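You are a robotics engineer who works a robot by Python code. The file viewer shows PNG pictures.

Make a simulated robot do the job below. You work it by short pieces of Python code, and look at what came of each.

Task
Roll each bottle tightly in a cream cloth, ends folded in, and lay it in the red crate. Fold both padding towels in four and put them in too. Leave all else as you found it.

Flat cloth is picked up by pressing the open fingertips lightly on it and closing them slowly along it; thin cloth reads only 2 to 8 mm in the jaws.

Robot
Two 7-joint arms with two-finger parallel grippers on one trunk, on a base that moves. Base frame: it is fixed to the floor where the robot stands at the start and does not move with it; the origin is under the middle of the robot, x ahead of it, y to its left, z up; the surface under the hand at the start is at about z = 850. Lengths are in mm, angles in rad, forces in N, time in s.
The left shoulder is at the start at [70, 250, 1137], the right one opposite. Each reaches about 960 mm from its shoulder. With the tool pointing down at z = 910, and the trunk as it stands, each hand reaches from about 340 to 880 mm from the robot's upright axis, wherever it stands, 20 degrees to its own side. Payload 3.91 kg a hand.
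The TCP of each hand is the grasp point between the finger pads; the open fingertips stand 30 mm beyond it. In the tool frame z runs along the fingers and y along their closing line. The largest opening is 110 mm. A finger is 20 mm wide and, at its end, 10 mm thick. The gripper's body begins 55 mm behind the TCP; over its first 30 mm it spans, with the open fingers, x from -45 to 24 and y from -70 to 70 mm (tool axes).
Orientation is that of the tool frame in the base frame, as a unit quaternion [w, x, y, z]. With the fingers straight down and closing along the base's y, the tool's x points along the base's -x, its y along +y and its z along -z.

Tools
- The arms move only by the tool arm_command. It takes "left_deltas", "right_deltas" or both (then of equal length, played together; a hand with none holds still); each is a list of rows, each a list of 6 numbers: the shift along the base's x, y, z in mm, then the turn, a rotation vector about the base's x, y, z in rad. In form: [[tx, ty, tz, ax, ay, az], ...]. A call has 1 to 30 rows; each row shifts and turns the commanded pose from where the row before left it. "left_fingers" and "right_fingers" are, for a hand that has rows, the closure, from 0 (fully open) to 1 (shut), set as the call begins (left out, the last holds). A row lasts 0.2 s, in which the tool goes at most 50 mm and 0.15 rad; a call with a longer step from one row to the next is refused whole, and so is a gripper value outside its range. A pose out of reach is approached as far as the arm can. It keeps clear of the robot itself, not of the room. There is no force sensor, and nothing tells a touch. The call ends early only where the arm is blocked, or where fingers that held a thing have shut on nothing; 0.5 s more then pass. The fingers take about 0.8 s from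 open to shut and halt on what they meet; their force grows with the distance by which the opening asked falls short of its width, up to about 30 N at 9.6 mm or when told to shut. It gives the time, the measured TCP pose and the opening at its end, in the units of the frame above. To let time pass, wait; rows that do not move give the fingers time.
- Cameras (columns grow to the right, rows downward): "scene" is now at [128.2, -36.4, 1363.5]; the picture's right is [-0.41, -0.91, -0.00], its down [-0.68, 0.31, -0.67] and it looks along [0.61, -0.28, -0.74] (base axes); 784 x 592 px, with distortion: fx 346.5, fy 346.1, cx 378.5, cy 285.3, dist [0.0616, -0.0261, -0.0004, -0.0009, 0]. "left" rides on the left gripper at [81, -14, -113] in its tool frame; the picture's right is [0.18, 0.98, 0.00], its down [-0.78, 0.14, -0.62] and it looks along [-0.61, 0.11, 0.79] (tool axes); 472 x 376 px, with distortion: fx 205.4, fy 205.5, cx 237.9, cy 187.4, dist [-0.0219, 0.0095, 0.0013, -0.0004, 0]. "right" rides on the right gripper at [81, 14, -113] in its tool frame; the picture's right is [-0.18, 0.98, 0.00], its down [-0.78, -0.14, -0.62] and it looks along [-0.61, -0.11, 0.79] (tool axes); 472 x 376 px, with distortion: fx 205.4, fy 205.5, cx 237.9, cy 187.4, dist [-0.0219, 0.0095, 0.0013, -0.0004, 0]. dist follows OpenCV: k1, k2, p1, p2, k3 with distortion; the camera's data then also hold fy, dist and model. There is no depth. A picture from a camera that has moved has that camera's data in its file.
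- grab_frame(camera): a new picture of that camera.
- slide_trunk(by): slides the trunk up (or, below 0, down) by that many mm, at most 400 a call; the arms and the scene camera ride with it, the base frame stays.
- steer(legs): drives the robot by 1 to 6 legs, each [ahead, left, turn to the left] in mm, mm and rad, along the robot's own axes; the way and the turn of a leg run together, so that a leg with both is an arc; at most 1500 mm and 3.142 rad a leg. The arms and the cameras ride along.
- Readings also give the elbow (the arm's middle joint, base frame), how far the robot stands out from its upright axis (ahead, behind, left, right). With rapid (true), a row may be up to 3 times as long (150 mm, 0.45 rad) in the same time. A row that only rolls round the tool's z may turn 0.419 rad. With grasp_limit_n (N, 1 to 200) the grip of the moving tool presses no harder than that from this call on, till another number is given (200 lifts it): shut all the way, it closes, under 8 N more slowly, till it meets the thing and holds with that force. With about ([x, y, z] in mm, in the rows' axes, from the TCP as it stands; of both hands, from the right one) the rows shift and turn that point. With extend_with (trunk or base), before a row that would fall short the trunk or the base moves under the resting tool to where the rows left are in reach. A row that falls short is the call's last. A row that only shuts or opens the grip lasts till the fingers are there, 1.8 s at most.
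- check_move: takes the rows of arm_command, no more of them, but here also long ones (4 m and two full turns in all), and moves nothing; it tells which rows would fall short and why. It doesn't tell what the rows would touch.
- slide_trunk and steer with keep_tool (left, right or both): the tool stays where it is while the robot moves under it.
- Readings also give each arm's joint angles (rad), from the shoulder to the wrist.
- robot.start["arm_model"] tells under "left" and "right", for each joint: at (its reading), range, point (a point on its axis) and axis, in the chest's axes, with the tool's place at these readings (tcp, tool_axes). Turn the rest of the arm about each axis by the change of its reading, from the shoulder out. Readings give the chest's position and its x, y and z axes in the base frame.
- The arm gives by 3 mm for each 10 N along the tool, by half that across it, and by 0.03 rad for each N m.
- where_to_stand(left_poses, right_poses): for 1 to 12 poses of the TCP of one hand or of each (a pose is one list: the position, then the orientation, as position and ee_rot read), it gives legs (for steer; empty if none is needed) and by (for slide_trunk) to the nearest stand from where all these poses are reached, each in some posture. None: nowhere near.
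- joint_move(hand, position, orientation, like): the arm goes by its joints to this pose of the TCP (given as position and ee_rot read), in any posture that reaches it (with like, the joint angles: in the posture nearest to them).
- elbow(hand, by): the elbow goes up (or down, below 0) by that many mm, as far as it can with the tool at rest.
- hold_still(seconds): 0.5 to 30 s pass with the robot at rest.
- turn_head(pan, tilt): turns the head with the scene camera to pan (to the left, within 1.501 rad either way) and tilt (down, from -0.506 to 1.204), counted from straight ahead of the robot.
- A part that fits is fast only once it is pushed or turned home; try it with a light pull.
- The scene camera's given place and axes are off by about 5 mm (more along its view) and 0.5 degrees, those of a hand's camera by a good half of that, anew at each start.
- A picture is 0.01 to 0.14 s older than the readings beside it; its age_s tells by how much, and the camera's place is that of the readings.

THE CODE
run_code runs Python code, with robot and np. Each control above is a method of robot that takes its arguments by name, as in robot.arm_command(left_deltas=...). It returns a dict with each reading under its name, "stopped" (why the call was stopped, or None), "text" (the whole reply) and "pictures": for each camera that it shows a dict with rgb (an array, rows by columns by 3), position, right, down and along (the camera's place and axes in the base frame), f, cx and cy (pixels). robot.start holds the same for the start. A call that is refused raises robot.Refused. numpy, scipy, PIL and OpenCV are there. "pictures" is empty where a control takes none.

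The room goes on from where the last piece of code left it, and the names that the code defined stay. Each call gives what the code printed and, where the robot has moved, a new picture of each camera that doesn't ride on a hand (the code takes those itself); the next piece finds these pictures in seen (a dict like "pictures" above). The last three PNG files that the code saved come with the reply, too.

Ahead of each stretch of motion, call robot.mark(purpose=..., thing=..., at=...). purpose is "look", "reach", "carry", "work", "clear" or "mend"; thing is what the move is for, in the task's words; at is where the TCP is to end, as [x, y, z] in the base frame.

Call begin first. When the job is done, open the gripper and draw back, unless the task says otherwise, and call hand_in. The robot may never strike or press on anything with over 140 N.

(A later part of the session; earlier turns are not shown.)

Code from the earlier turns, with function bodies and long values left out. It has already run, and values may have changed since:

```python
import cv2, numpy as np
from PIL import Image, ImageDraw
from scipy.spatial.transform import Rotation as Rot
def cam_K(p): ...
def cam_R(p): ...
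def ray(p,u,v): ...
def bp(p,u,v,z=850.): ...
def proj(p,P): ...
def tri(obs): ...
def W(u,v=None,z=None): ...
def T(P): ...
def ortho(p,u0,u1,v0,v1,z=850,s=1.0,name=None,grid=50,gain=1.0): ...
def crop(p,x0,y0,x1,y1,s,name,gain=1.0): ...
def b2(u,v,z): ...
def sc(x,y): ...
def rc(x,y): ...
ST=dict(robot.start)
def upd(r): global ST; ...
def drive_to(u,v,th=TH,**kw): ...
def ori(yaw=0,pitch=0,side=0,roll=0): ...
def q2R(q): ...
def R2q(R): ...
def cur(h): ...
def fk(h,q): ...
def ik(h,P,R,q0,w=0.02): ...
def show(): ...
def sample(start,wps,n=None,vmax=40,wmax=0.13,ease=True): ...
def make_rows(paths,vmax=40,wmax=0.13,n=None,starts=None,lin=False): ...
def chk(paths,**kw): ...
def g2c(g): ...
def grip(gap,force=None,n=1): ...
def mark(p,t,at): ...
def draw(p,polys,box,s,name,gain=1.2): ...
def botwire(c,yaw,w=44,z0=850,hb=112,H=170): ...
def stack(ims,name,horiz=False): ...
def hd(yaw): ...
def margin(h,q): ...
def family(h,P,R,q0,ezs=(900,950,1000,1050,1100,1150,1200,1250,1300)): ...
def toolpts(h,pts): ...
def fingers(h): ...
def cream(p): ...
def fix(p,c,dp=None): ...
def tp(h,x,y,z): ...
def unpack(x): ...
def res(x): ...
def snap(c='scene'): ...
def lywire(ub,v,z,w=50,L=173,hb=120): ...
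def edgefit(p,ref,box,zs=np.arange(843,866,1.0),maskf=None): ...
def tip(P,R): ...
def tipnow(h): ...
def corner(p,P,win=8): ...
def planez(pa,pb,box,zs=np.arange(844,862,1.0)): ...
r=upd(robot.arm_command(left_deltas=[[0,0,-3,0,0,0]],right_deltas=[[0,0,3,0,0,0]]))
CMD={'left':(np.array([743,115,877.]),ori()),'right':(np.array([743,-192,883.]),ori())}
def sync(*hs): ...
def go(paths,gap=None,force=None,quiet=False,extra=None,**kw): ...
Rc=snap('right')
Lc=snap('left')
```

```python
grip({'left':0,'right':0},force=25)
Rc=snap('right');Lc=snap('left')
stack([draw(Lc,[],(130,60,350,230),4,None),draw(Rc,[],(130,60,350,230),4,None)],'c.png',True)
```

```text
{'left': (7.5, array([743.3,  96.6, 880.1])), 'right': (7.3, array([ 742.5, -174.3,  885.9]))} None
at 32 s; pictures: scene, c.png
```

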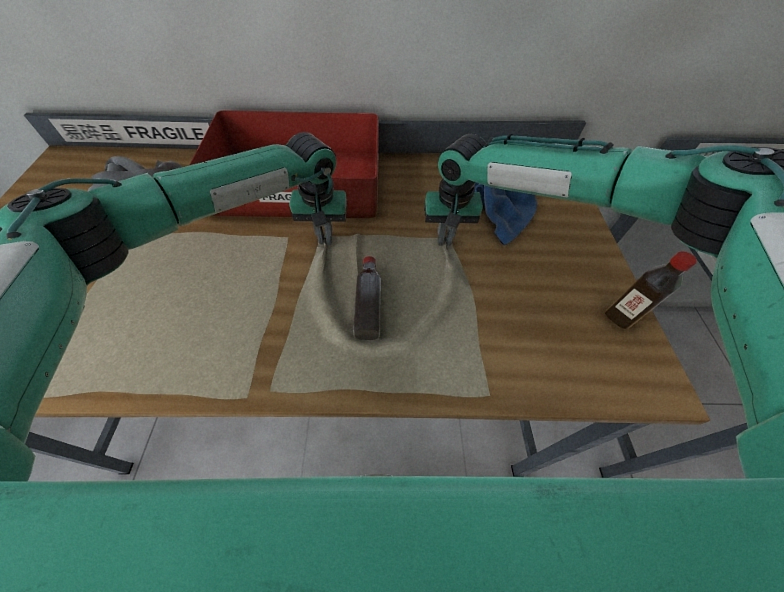

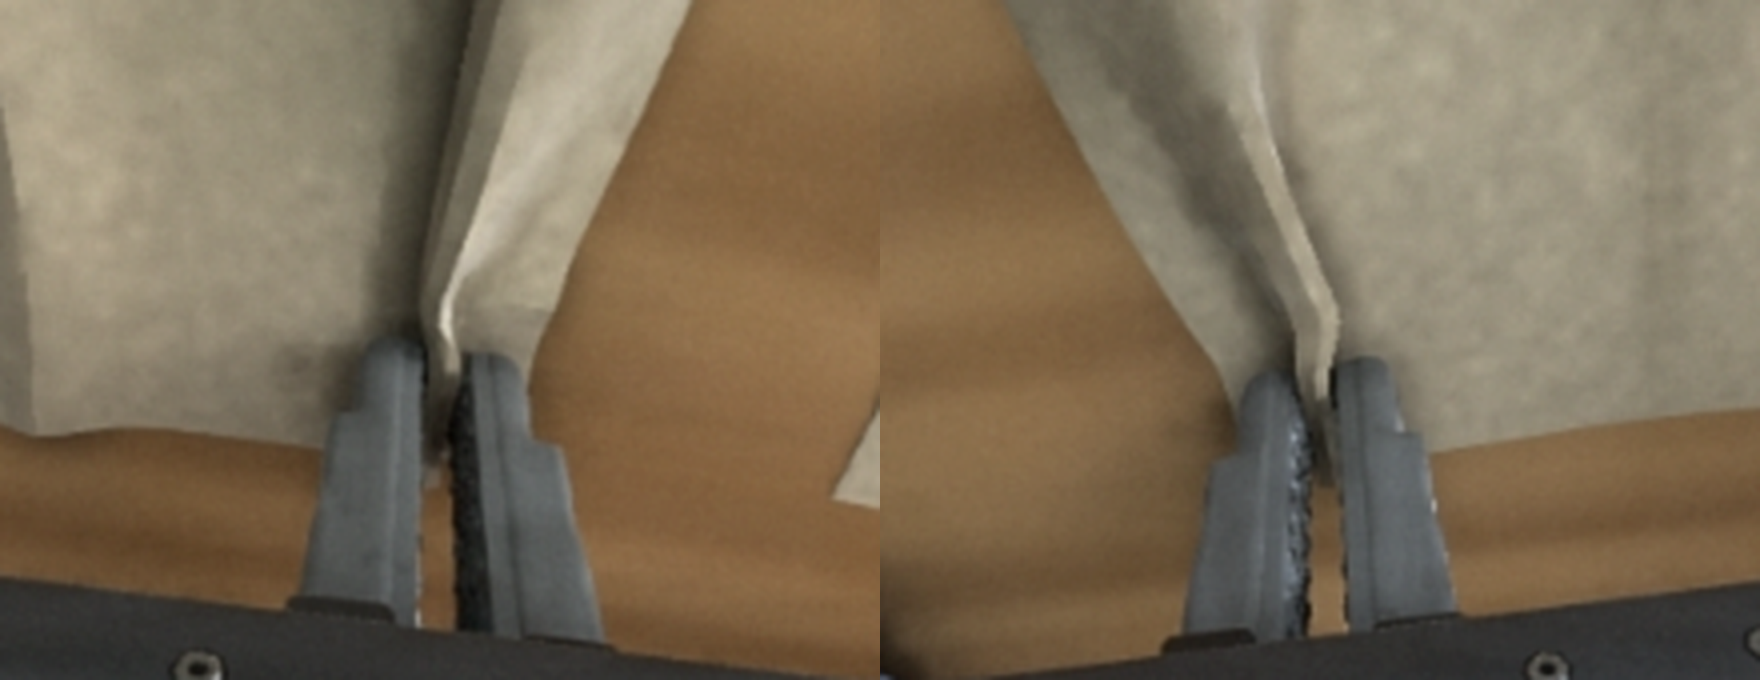

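```python
ZO={'left':850.,'right':855.}
mark('work','far end of the right cream cloth',[590,-172,915])
def foldpath(h,v0,pts):
    return [tip([u,v0+dv,ZO[h]+z],ori(0,p)) for u,z,p,dv in pts]
seq=[(738,22,6),(722,50,16),(690,72,28),(655,72,38),(628,58,46)]
go({'left':foldpath('left',97,[(u,z,p,dv) for (u,z,p),dv in zip(seq,(1,3,5,5,4))]),
    'right':foldpath('right',-174,[(u,z,p,dv) for (u,z,p),dv in zip(seq,(-1,-3,-5,-5,-5))])},vmax=22,wmax=0.1)
Rc=snap('right');Lc=snap('left');Sc=snap()
stack([draw(Lc,[],(0,0,472,280),2,None),draw(Rc,[],(0,0,472,280),2,None)],'c.png',True)
crop(Sc,240,200,520,420,4.5,'d.png',1.4)
```

```text
left 9 rows -> tcp [606.4 101.5 928.6] tip [627.9 101.5 907.7] err [ 0.   0.5 -0.2] 0.004 gap 7.5 t 34.8
right 9 rows -> tcp [ 605.8 -179.2  934.5] tip [ 627.2 -179.1  913.5] err [-0.6 -0.2  0.7] 0.009 gap 7.3 t 34.8
at 35 s; pictures: scene, c.png, d.png
```

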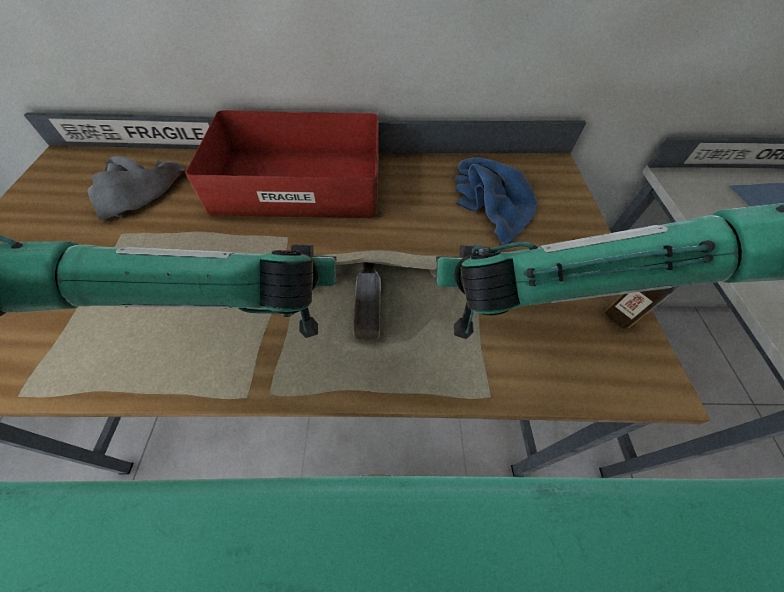

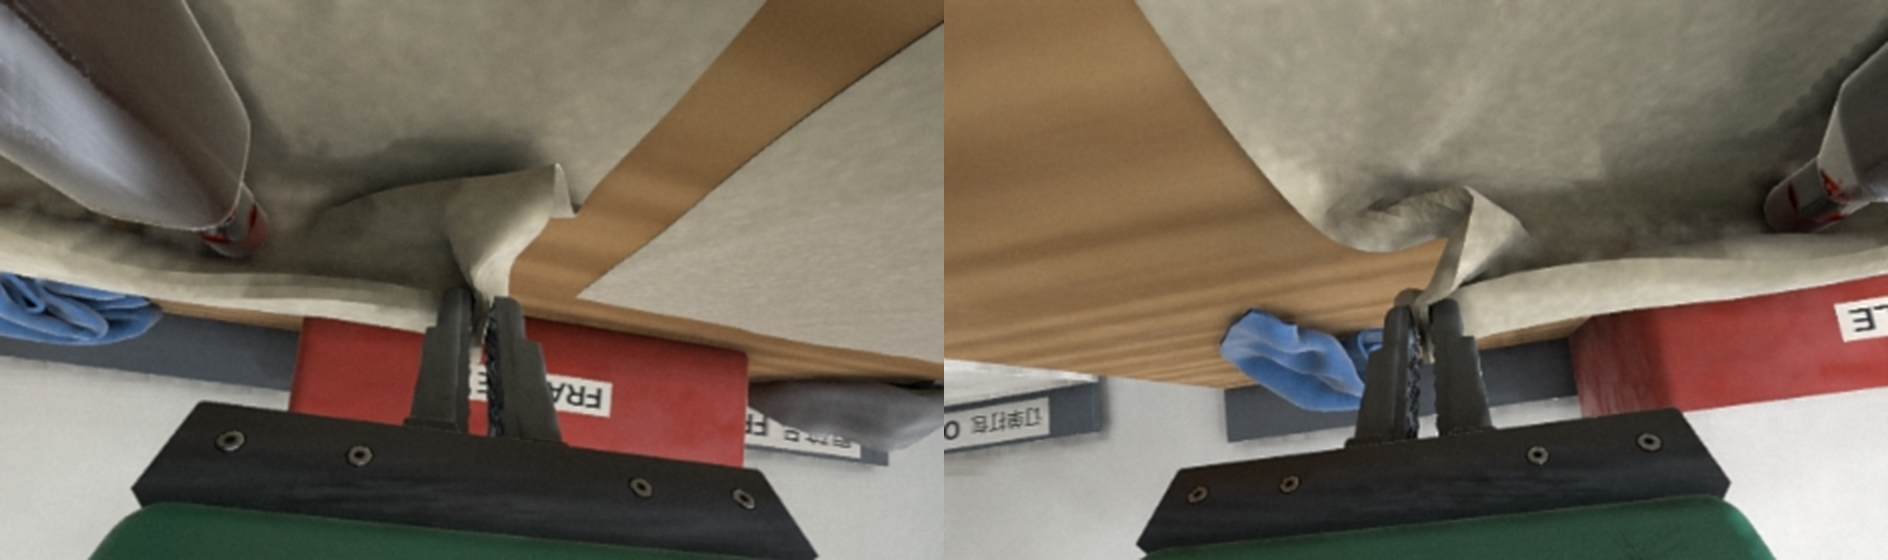

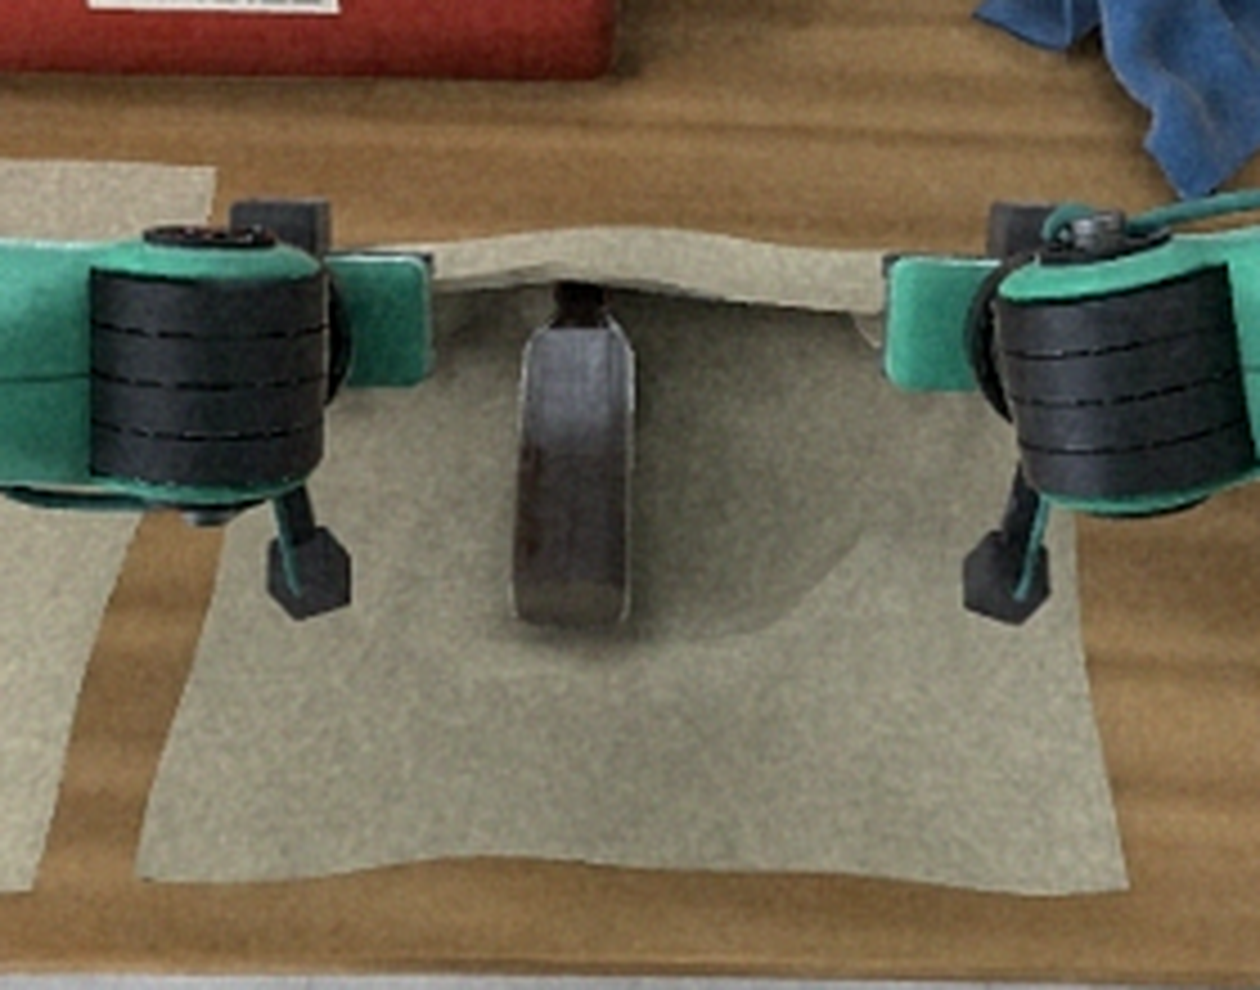

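```python
go({'left':[tip([605,100,850+55],ori(0,52)),tip([585,97,850+44],ori(0,57))],
    'right':[tip([605,-178,854+55],ori(0,52)),tip([585,-176,854+44],ori(0,57))]},vmax=15,wmax=0.08)
Rc=snap('right');Lc=snap('left');Sc=snap()
stack([draw(Lc,[],(0,0,472,280),2,None),draw(Rc,[],(0,0,472,280),2,None)],'c.png',True)
crop(Sc,240,200,520,420,4.5,'d.png',1.4)
```

```text
left 4 rows -> tcp [563.7  97.2 913.6] tip [588.6  97.5 896.9] err [3.8 0.2 3.3] 0.018 gap 7.5 t 36.8
right 4 rows -> tcp [ 559.2 -176.6  914.9] tip [ 584.3 -176.7  898.5] err [-0.7 -0.6  0.6] 0.003 gap 7.3 t 36.8
at 37 s; pictures: scene, c.png, d.png
```

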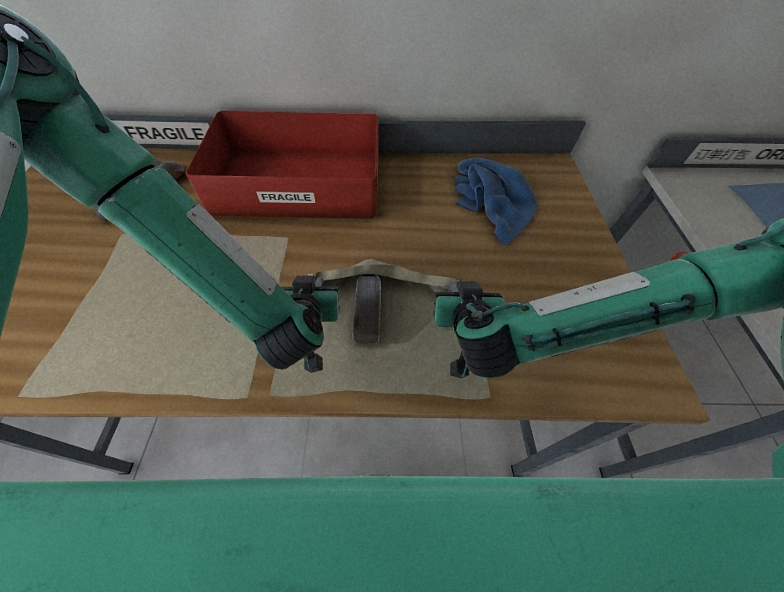

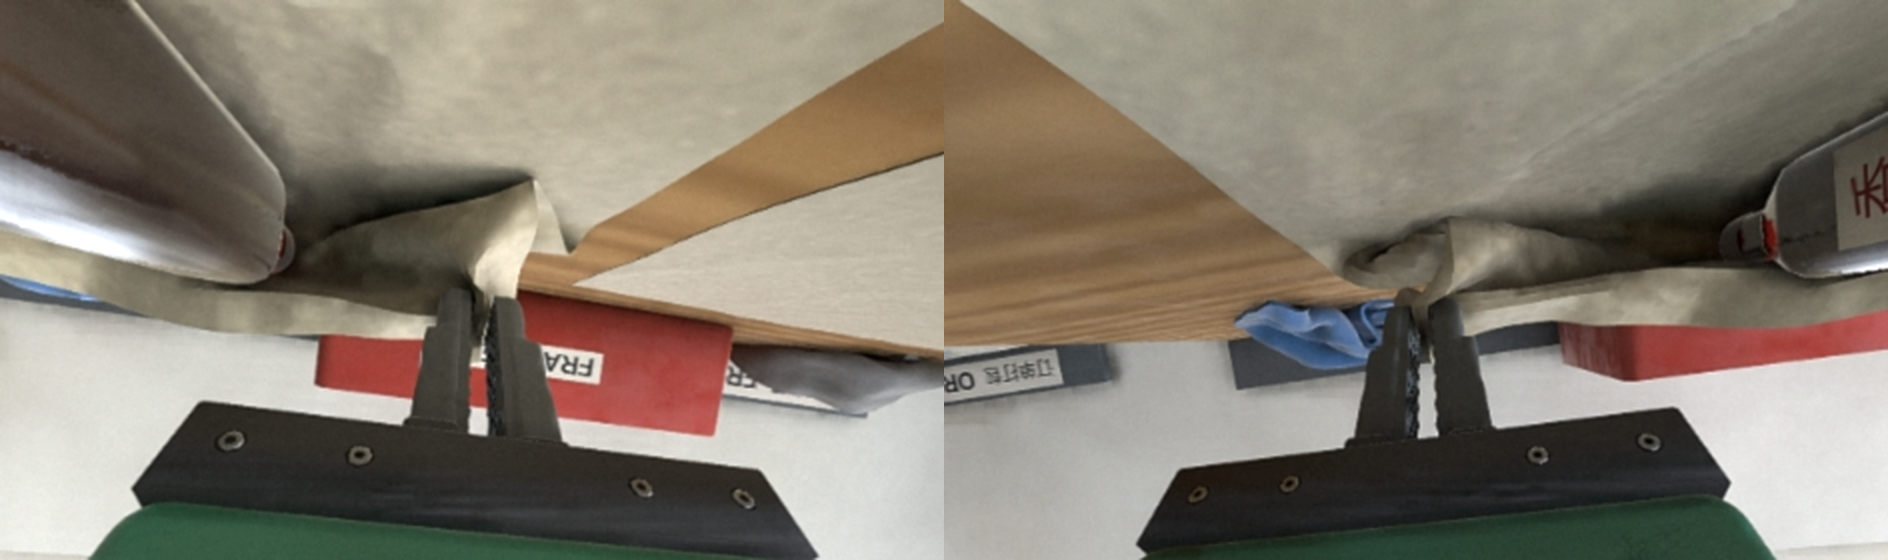

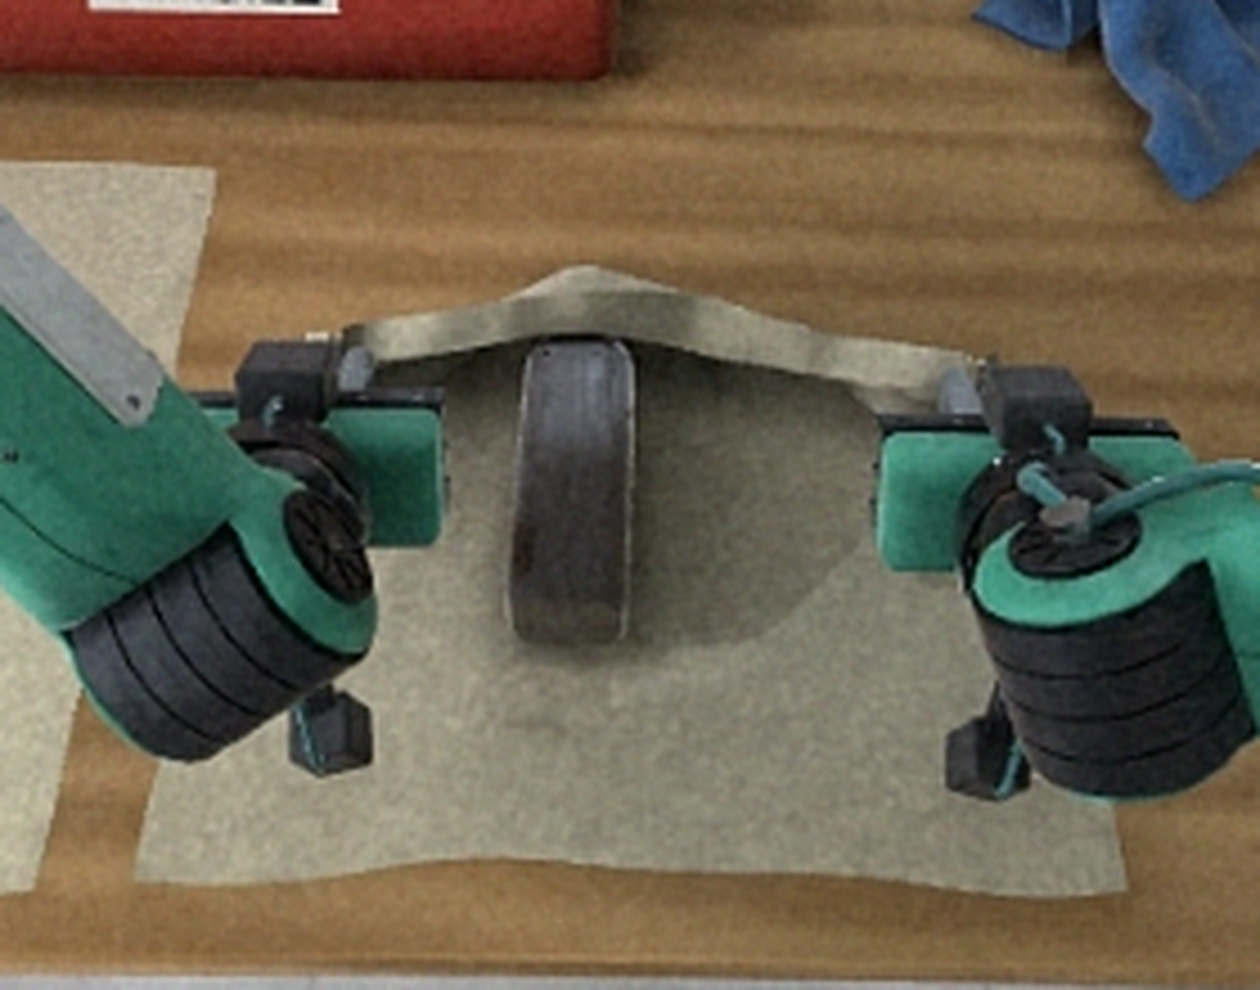

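```python
show()
mark('clear','far end of the right cream cloth',[520,-176,950])
grip({'left':30,'right':30},force=200)
go({'left':[tip([560,99,850+52],ori(0,52)),tip([520,105,850+85],ori(0,35))],
    'right':[tip([560,-177,854+52],ori(0,52)),tip([520,-180,854+85],ori(0,35))]},vmax=25)
Rc=snap('right');Lc=snap('left');Sc=snap()
stack([draw(Lc,[],(0,0,472,280),2,None),draw(Rc,[],(0,0,472,280),2,None)],'c.png',True)
crop(Sc,240,200,520,420,4.5,'d.png',1.4)
```

```text
left [563.7  97.2 913.6] z-axis [ 0.83  0.01 -0.56] y-axis [-0.01  1.    0.  ] gap 7.5 q [ 1.81  0.23 -2.56  2.22 -2.86  1.42 -0.61] elb [ 501.  309. 1309.]
right [ 559.2 -176.6  914.9] z-axis [ 0.84 -0.   -0.55] y-axis [ 0.  1. -0.] gap 7.3 q [ 1.37  0.7  -2.08  2.28  0.03 -1.51  1.96] elb [ 434. -517. 1160.]
{'left': (29.6, array([563.5,  96.3, 914. ])), 'right': (30.4, array([ 559. , -177.2,  915.1]))} None
left 4 rows -> tcp [505.8 105.6 963. ] tip [522.7 105.8 938.2] err [3.  0.6 3.4] 0.016 gap 29.6 t 39.5
right 4 rows -> tcp [ 501.5 -180.8  964.3] tip [ 518.6 -180.7  939.7] err [-1.3 -0.8  0.7] 0.006 gap 30.4 t 39.5
at 39 s; pictures: scene, c.png, d.png
```

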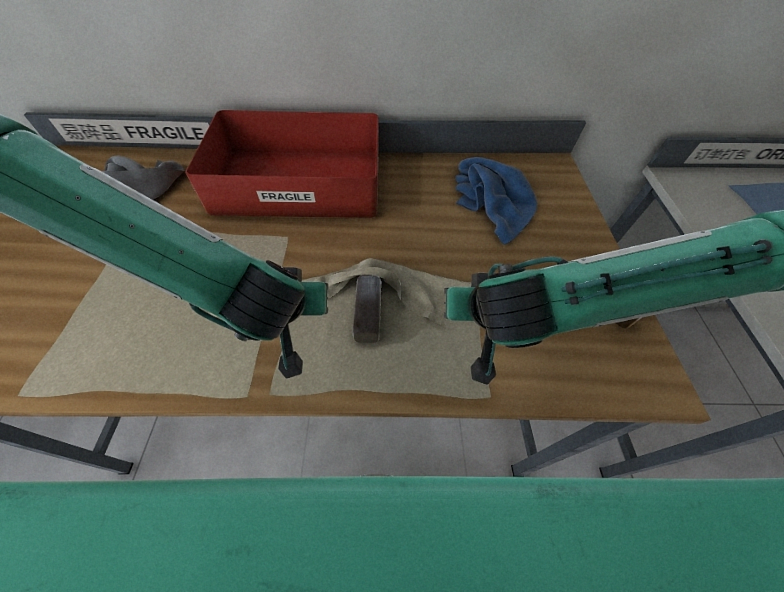

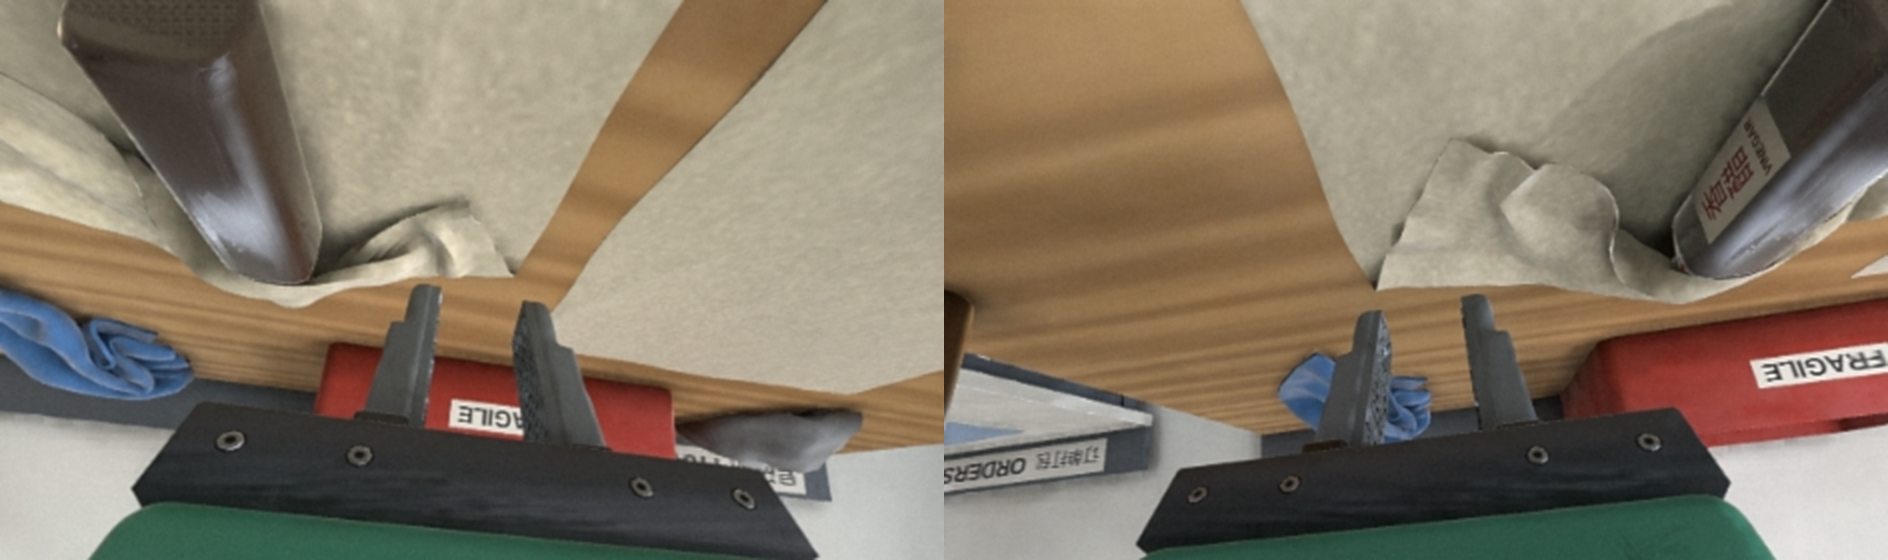

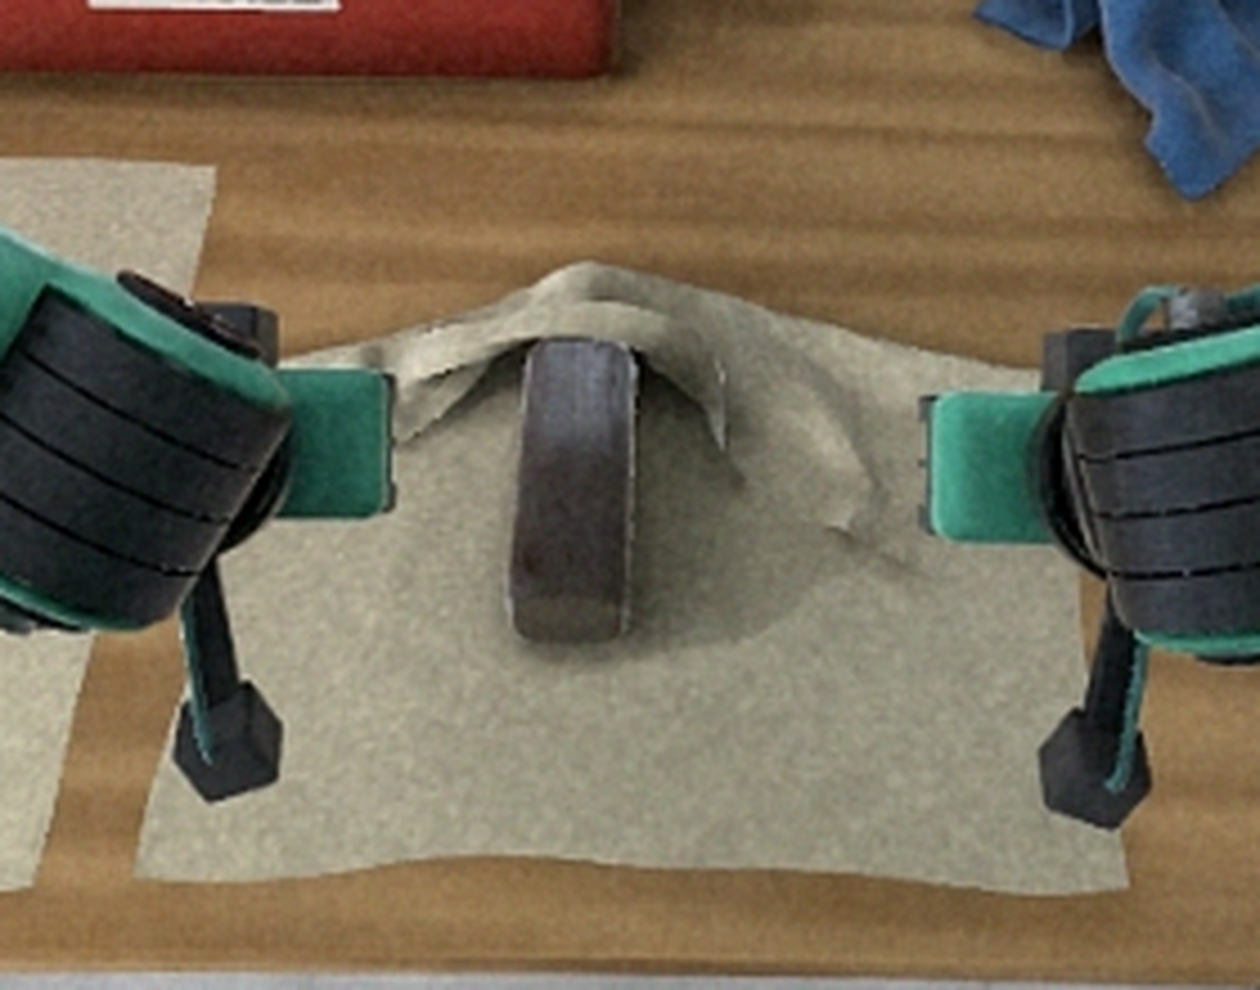

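```python
sync()
pth={'left':[tip([450,115,930],ori(0,15)),tip([388,123,885],ori())],'right':[tip([450,-183,934],ori(0,15)),tip([386,-185,889],ori())]}
r=chk({'left':pth['left']+[tip([388,123,850],ori())],'right':pth['right']+[tip([386,-185,850],ori())]})
if 'every row' in r['text']:
    mark('reach','near end of the right cream cloth',[385,-185,882])
    go(pth,gap={'left':40,'right':40},vmax=30);show()
    Rb=snap('right');Lb=snap('left');Sc=snap()
    stack([Image.fromarray(ortho(Lb,330,450,60,220,852,4.5,grid=10)),Image.fromarray(ortho(Rb,330,450,-270,-110,853,4.5,grid=10))],'c.png',True)
    ortho(Sc,330,780,-280,220,855,2.2,'o.png',gain=1.4)
```

```text
6 rows: every row is in reach
left 6 rows -> tcp [387.4 121.8 915. ] tip [387.4 121.6 885. ] err [-0.6 -1.2  0. ] 0.006 gap 39.5 t 41.2
right 6 rows -> tcp [ 386.7 -184.9  919.3] tip [ 386.8 -185.   889.3] err [0.7 0.1 0.3] 0.007 gap 40.3 t 41.2
left [387.4 121.8 915. ] z-axis [-0. -0. -1.] y-axis [-0.  1. -0.] gap 39.5 q [ 1.76  0.61 -2.23  2.41 -1.9   1.09 -1.32] elb [ 448.  442. 1283.]
right [ 386.7 -184.9  919.3] z-axis [ 0. -0. -1.] y-axis [ 0.  1. -0.] gap 40.3 q [ 1.46  0.79 -1.91  2.45  1.18 -1.37  1.73] elb [ 419. -543. 1192.]
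at 41 s; pictures: scene, c.png, o.png
```

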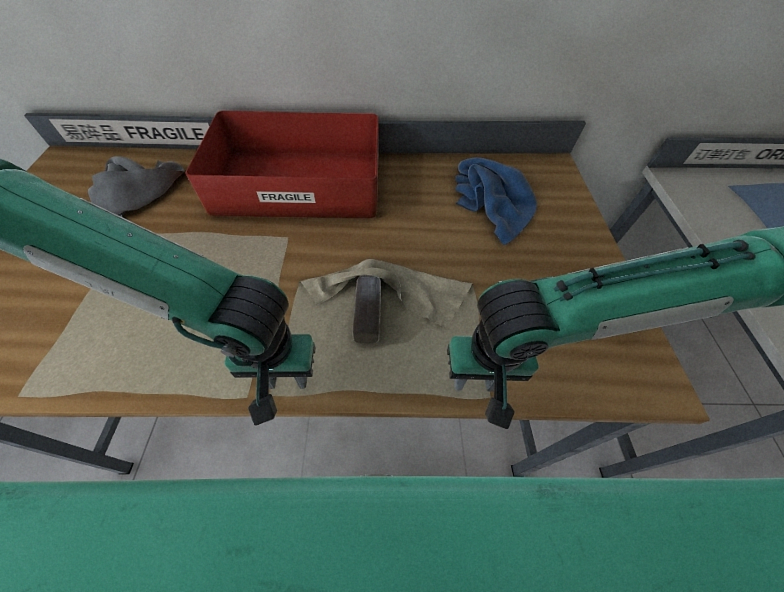

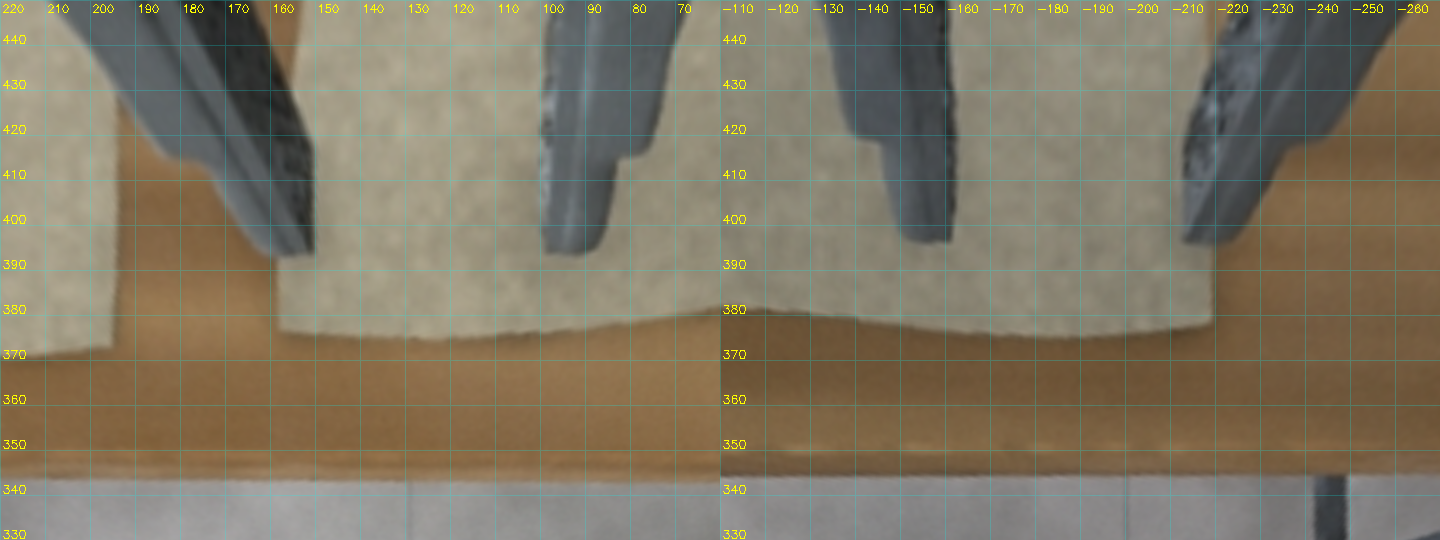

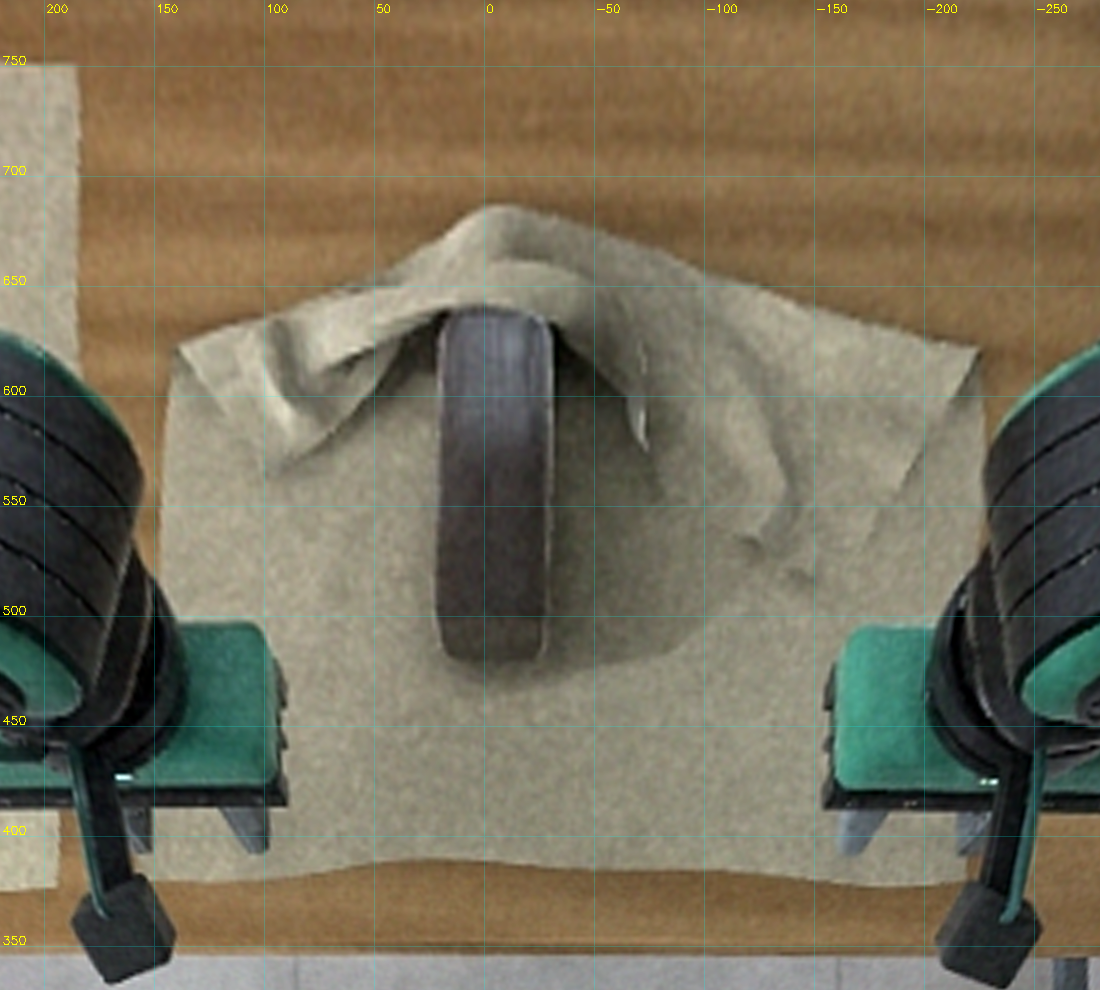

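```python
ZC={'left':850.,'right':854.}
def touch(tg,press=1.8,zs=None):
    "tg: hand -> (u,v,R); go down till the arm gives, leave a light press"
    z={h:(zs or ZC)[h]-2.5 for h in tg}; done={}
    todo=list(tg)
    for it in range(5):
        go({h:[tip([tg[h][0],tg[h][1],z[h]],tg[h][2])] for h in todo},vmax=18,quiet=True)
        for h in list(todo):
            zz=tipnow(h)[2]
            if zz-z[h]>1.3: done[h]=zz; todo.remove(h)
            else: z[h]-=3.5
        if not todo: break
    print('contact',{h:round(float(v),1) for h,v in done.items()},'cmd',z)
    return done
def pinch(tg,zc,shift=None,press=1.8,n=9,force=25):
    pth={}
    for h in tg:
        s=np.array((shift or {}).get(h,(0,0)),float)
        pth[h]=[tip([tg[h][0]+s[0]*k,tg[h][1]+s[1]*k,zc[h]-press],tg[h][2]) for k in(0.12,1)]
    go(pth,gap={h:0 for h in tg},force=7.5,n=n,quiet=True,lin=True)
    print('slow',{h:ST[h+'_finger_gap'] for h in tg})
    grip({h:0 for h in tg},force=force)
tg={'left':(381,125,ori()),'right':(382,-186,ori())}
zc=touch(tg)
mark('work','near end of the right cream cloth',[382,-172,882])
pinch(tg,zc,{'left':(0,-14),'right':(0,14)})
Rc=snap('right');Lc=snap('left')
stack([draw(Lc,[],(130,60,350,230),4,None),draw(Rc,[],(130,60,350,230),4,None)],'c.png',True)
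```

```text
contact {'left': 850.8, 'right': 854.1} cmd {'left': 847.5, 'right': 851.5}
slow {'left': 8.3, 'right': 8.6}
{'left': (7.3, array([381.1, 110.2, 880.7])), 'right': (7.3, array([ 382.3, -171.6,  884.1]))} None
at 45 s; pictures: scene, c.png
```

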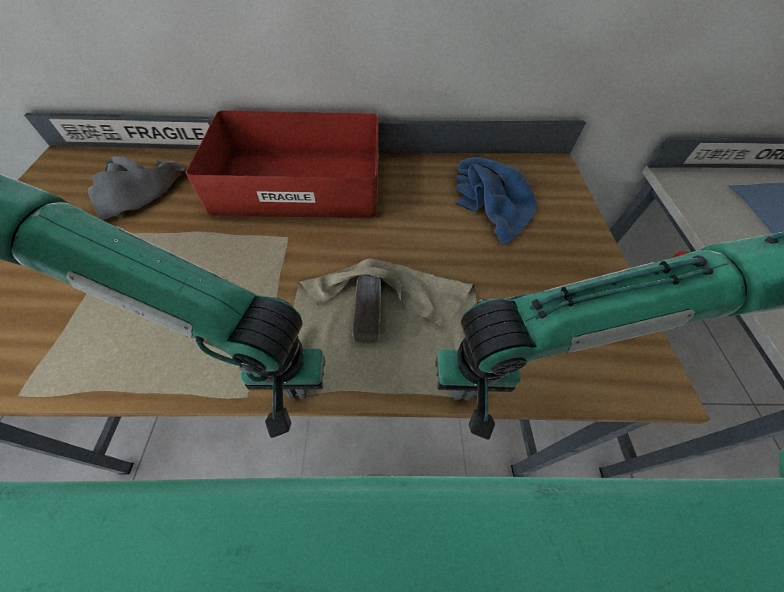

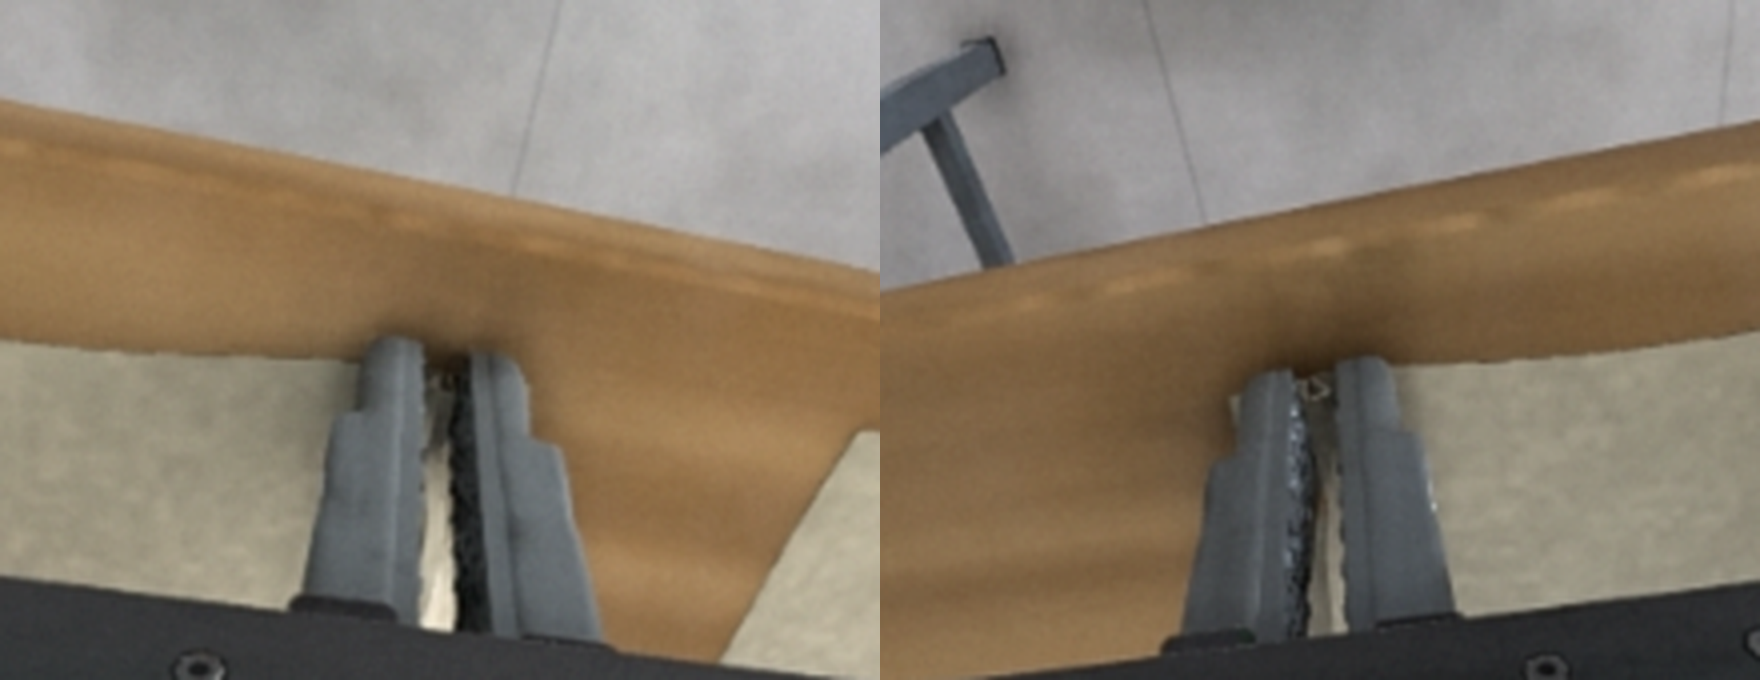

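```python
ZO={'left':850.5,'right':853.}
seq=[(386,25,-8,1),(405,58,-20,2),(440,80,-35,3),(485,86,-48,3),(520,76,-56,2),(542,60,-60,0)]
pth={'left':foldpath('left',111,[(u,z,p,dv) for u,z,p,dv in seq]),'right':foldpath('right',-172,[(u,z,p,-dv) for u,z,p,dv in seq])}
r=chk(pth,vmax=22,wmax=0.1)
if 'every row' in r['text']:
    mark('work','near end of the right cream cloth',pth['right'][-1][0])
    go(pth,vmax=22,wmax=0.1);show()
    Rc=snap('right');Lc=snap('left');Sc=snap()
    stack([draw(Lc,[],(0,0,472,280),2,None),draw(Rc,[],(0,0,472,280),2,None)],'c.png',True)
    crop(Sc,240,200,520,420,4.5,'d.png',1.4)
```

```text
12 rows: every row is in reach
left 12 rows -> tcp [567.8 110.  925.3] tip [541.8 109.8 910.3] err [-0.2 -1.  -0.2] 0.006 gap 7.3 t 48.0
right 12 rows -> tcp [ 568.7 -171.8  927.8] tip [ 542.8 -171.7  912.8] err [ 0.8  0.2 -0.2] 0.003 gap 7.3 t 48.0
left [567.8 110.  925.3] z-axis [-0.87 -0.01 -0.5 ] y-axis [-0.  1. -0.] gap 7.3 q [ 1.47  0.35 -1.99  1.22 -0.75  1.85 -2.36] elb [ 494.  349. 1187.]
right [ 568.7 -171.8  927.8] z-axis [-0.87  0.   -0.5 ] y-axis [ 0.  1. -0.] gap 7.3 q [ 1.36  0.44 -1.77  1.25  2.25 -1.94  0.88] elb [ 486. -423. 1150.]
at 48 s; pictures: scene, c.png, d.png
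```

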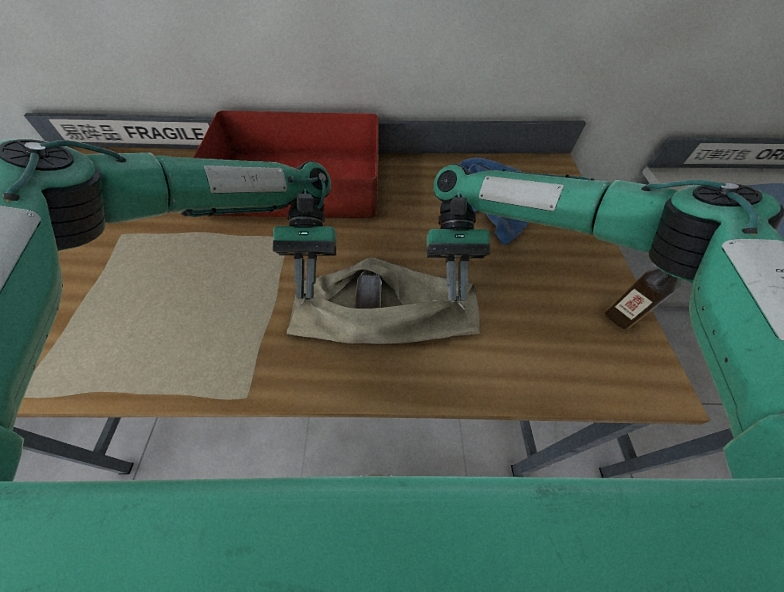

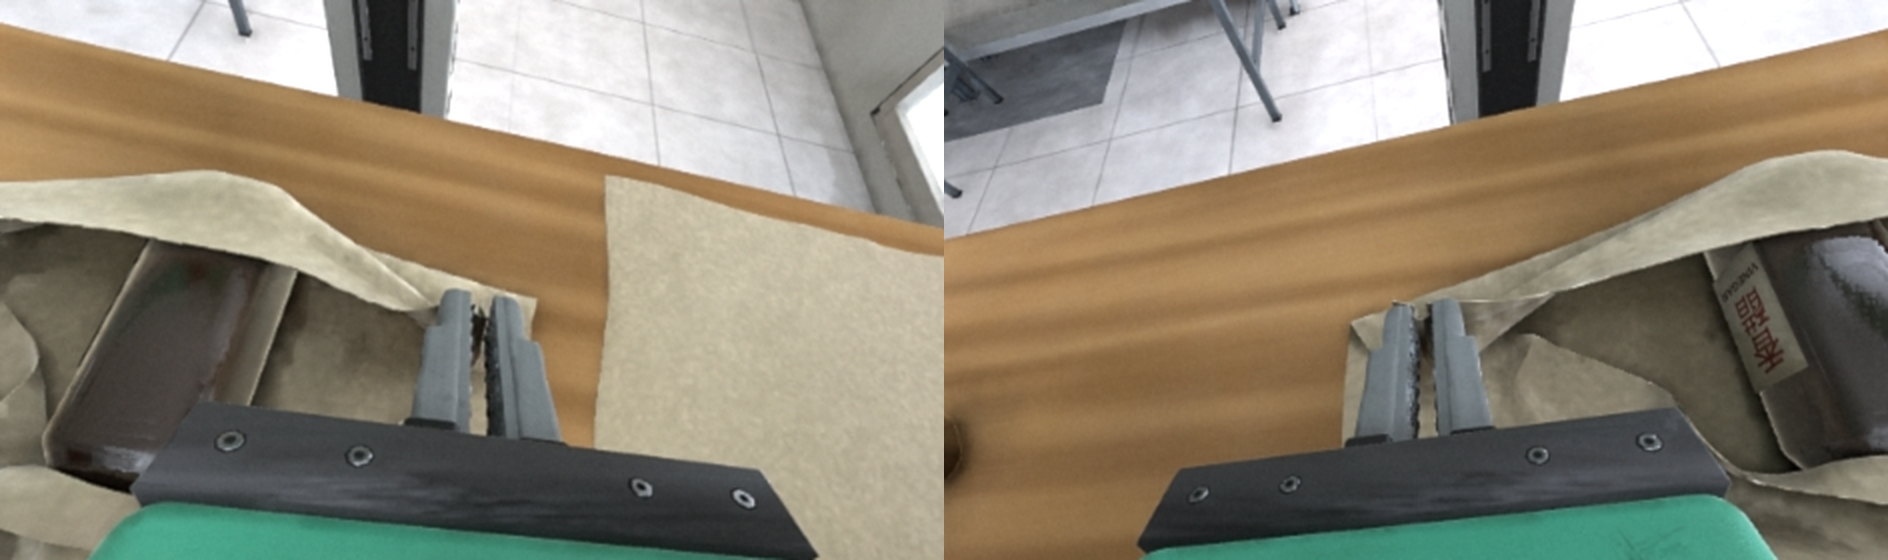

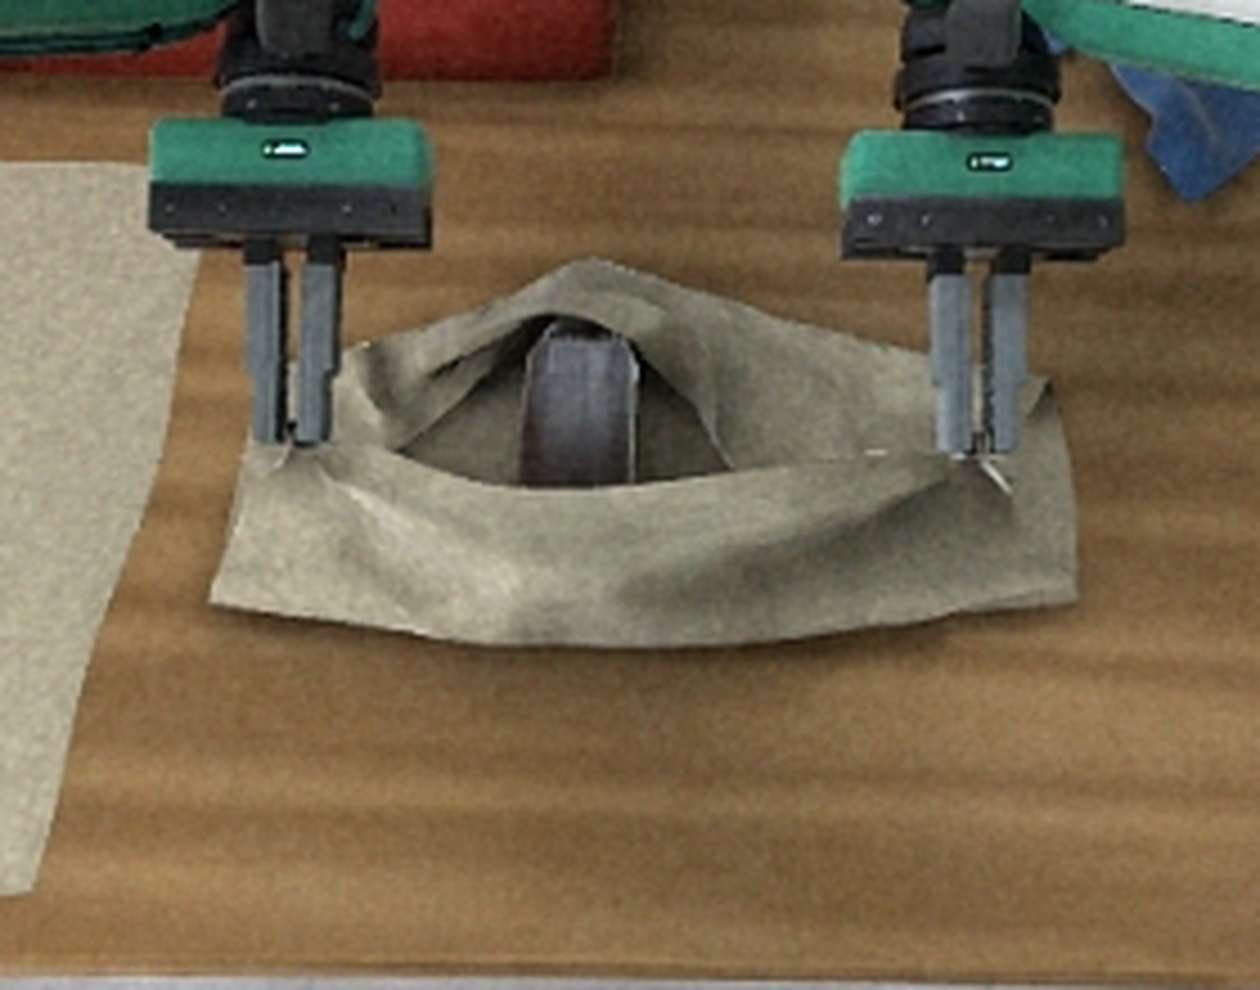

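```python
go({'left':[tip([558,103,850+30],ori(0,-55))],'right':[tip([558,-167,853+30],ori(0,-55))]},vmax=15)
mark('clear','near end of the right cream cloth',[600,-180,980])
grip({'left':28,'right':28},force=200)
go({'left':[tip([578,105,850+48],ori(0,-52)),tip([590,135,850+95],ori(0,-25)),tip([570,170,850+110],ori(0,0))],
    'right':[tip([578,-168,853+48],ori(0,-52)),tip([590,-190,853+95],ori(0,-25)),tip([570,-220,853+110],ori(0,0))]},vmax=30)
Rc=snap('right');Lc=snap('left');Sc=snap()
stack([draw(Lc,[],(0,0,472,280),2,None),draw(Rc,[],(0,0,472,280),2,None)],'c.png',True)
crop(Sc,240,200,520,420,4.5,'d.png',1.4)
ortho(Lc,440,700,-60,220,856,4,'o.png',grid=20)
```

```text
left 3 rows -> tcp [583.2 102.9 897. ] tip [558.5 102.6 879.9] err [ 0.6 -0.1 -0.2] 0.01 gap 7.3 t 49.2
right 3 rows -> tcp [ 583.5 -166.8  899.8] tip [ 558.9 -166.9  882.6] err [ 0.9  0.2 -0.4] 0.006 gap 7.3 t 49.2
{'left': (28.1, array([583.3, 102.9, 897. ])), 'right': (28.3, array([ 583.6, -166.9,  900. ]))} None
left 9 rows -> tcp [570.1 169.8 989.9] tip [570.  169.8 959.9] err [ 0.1 -0.2 -0.1] 0.004 gap 28.1 t 52.5
right 9 rows -> tcp [ 570.8 -219.7  993.2] tip [ 570.9 -219.6  963.2] err [0.8 0.3 0.2] 0.004 gap 28.3 t 52.5
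at 52 s; pictures: scene, c.png, d.png, o.png
```

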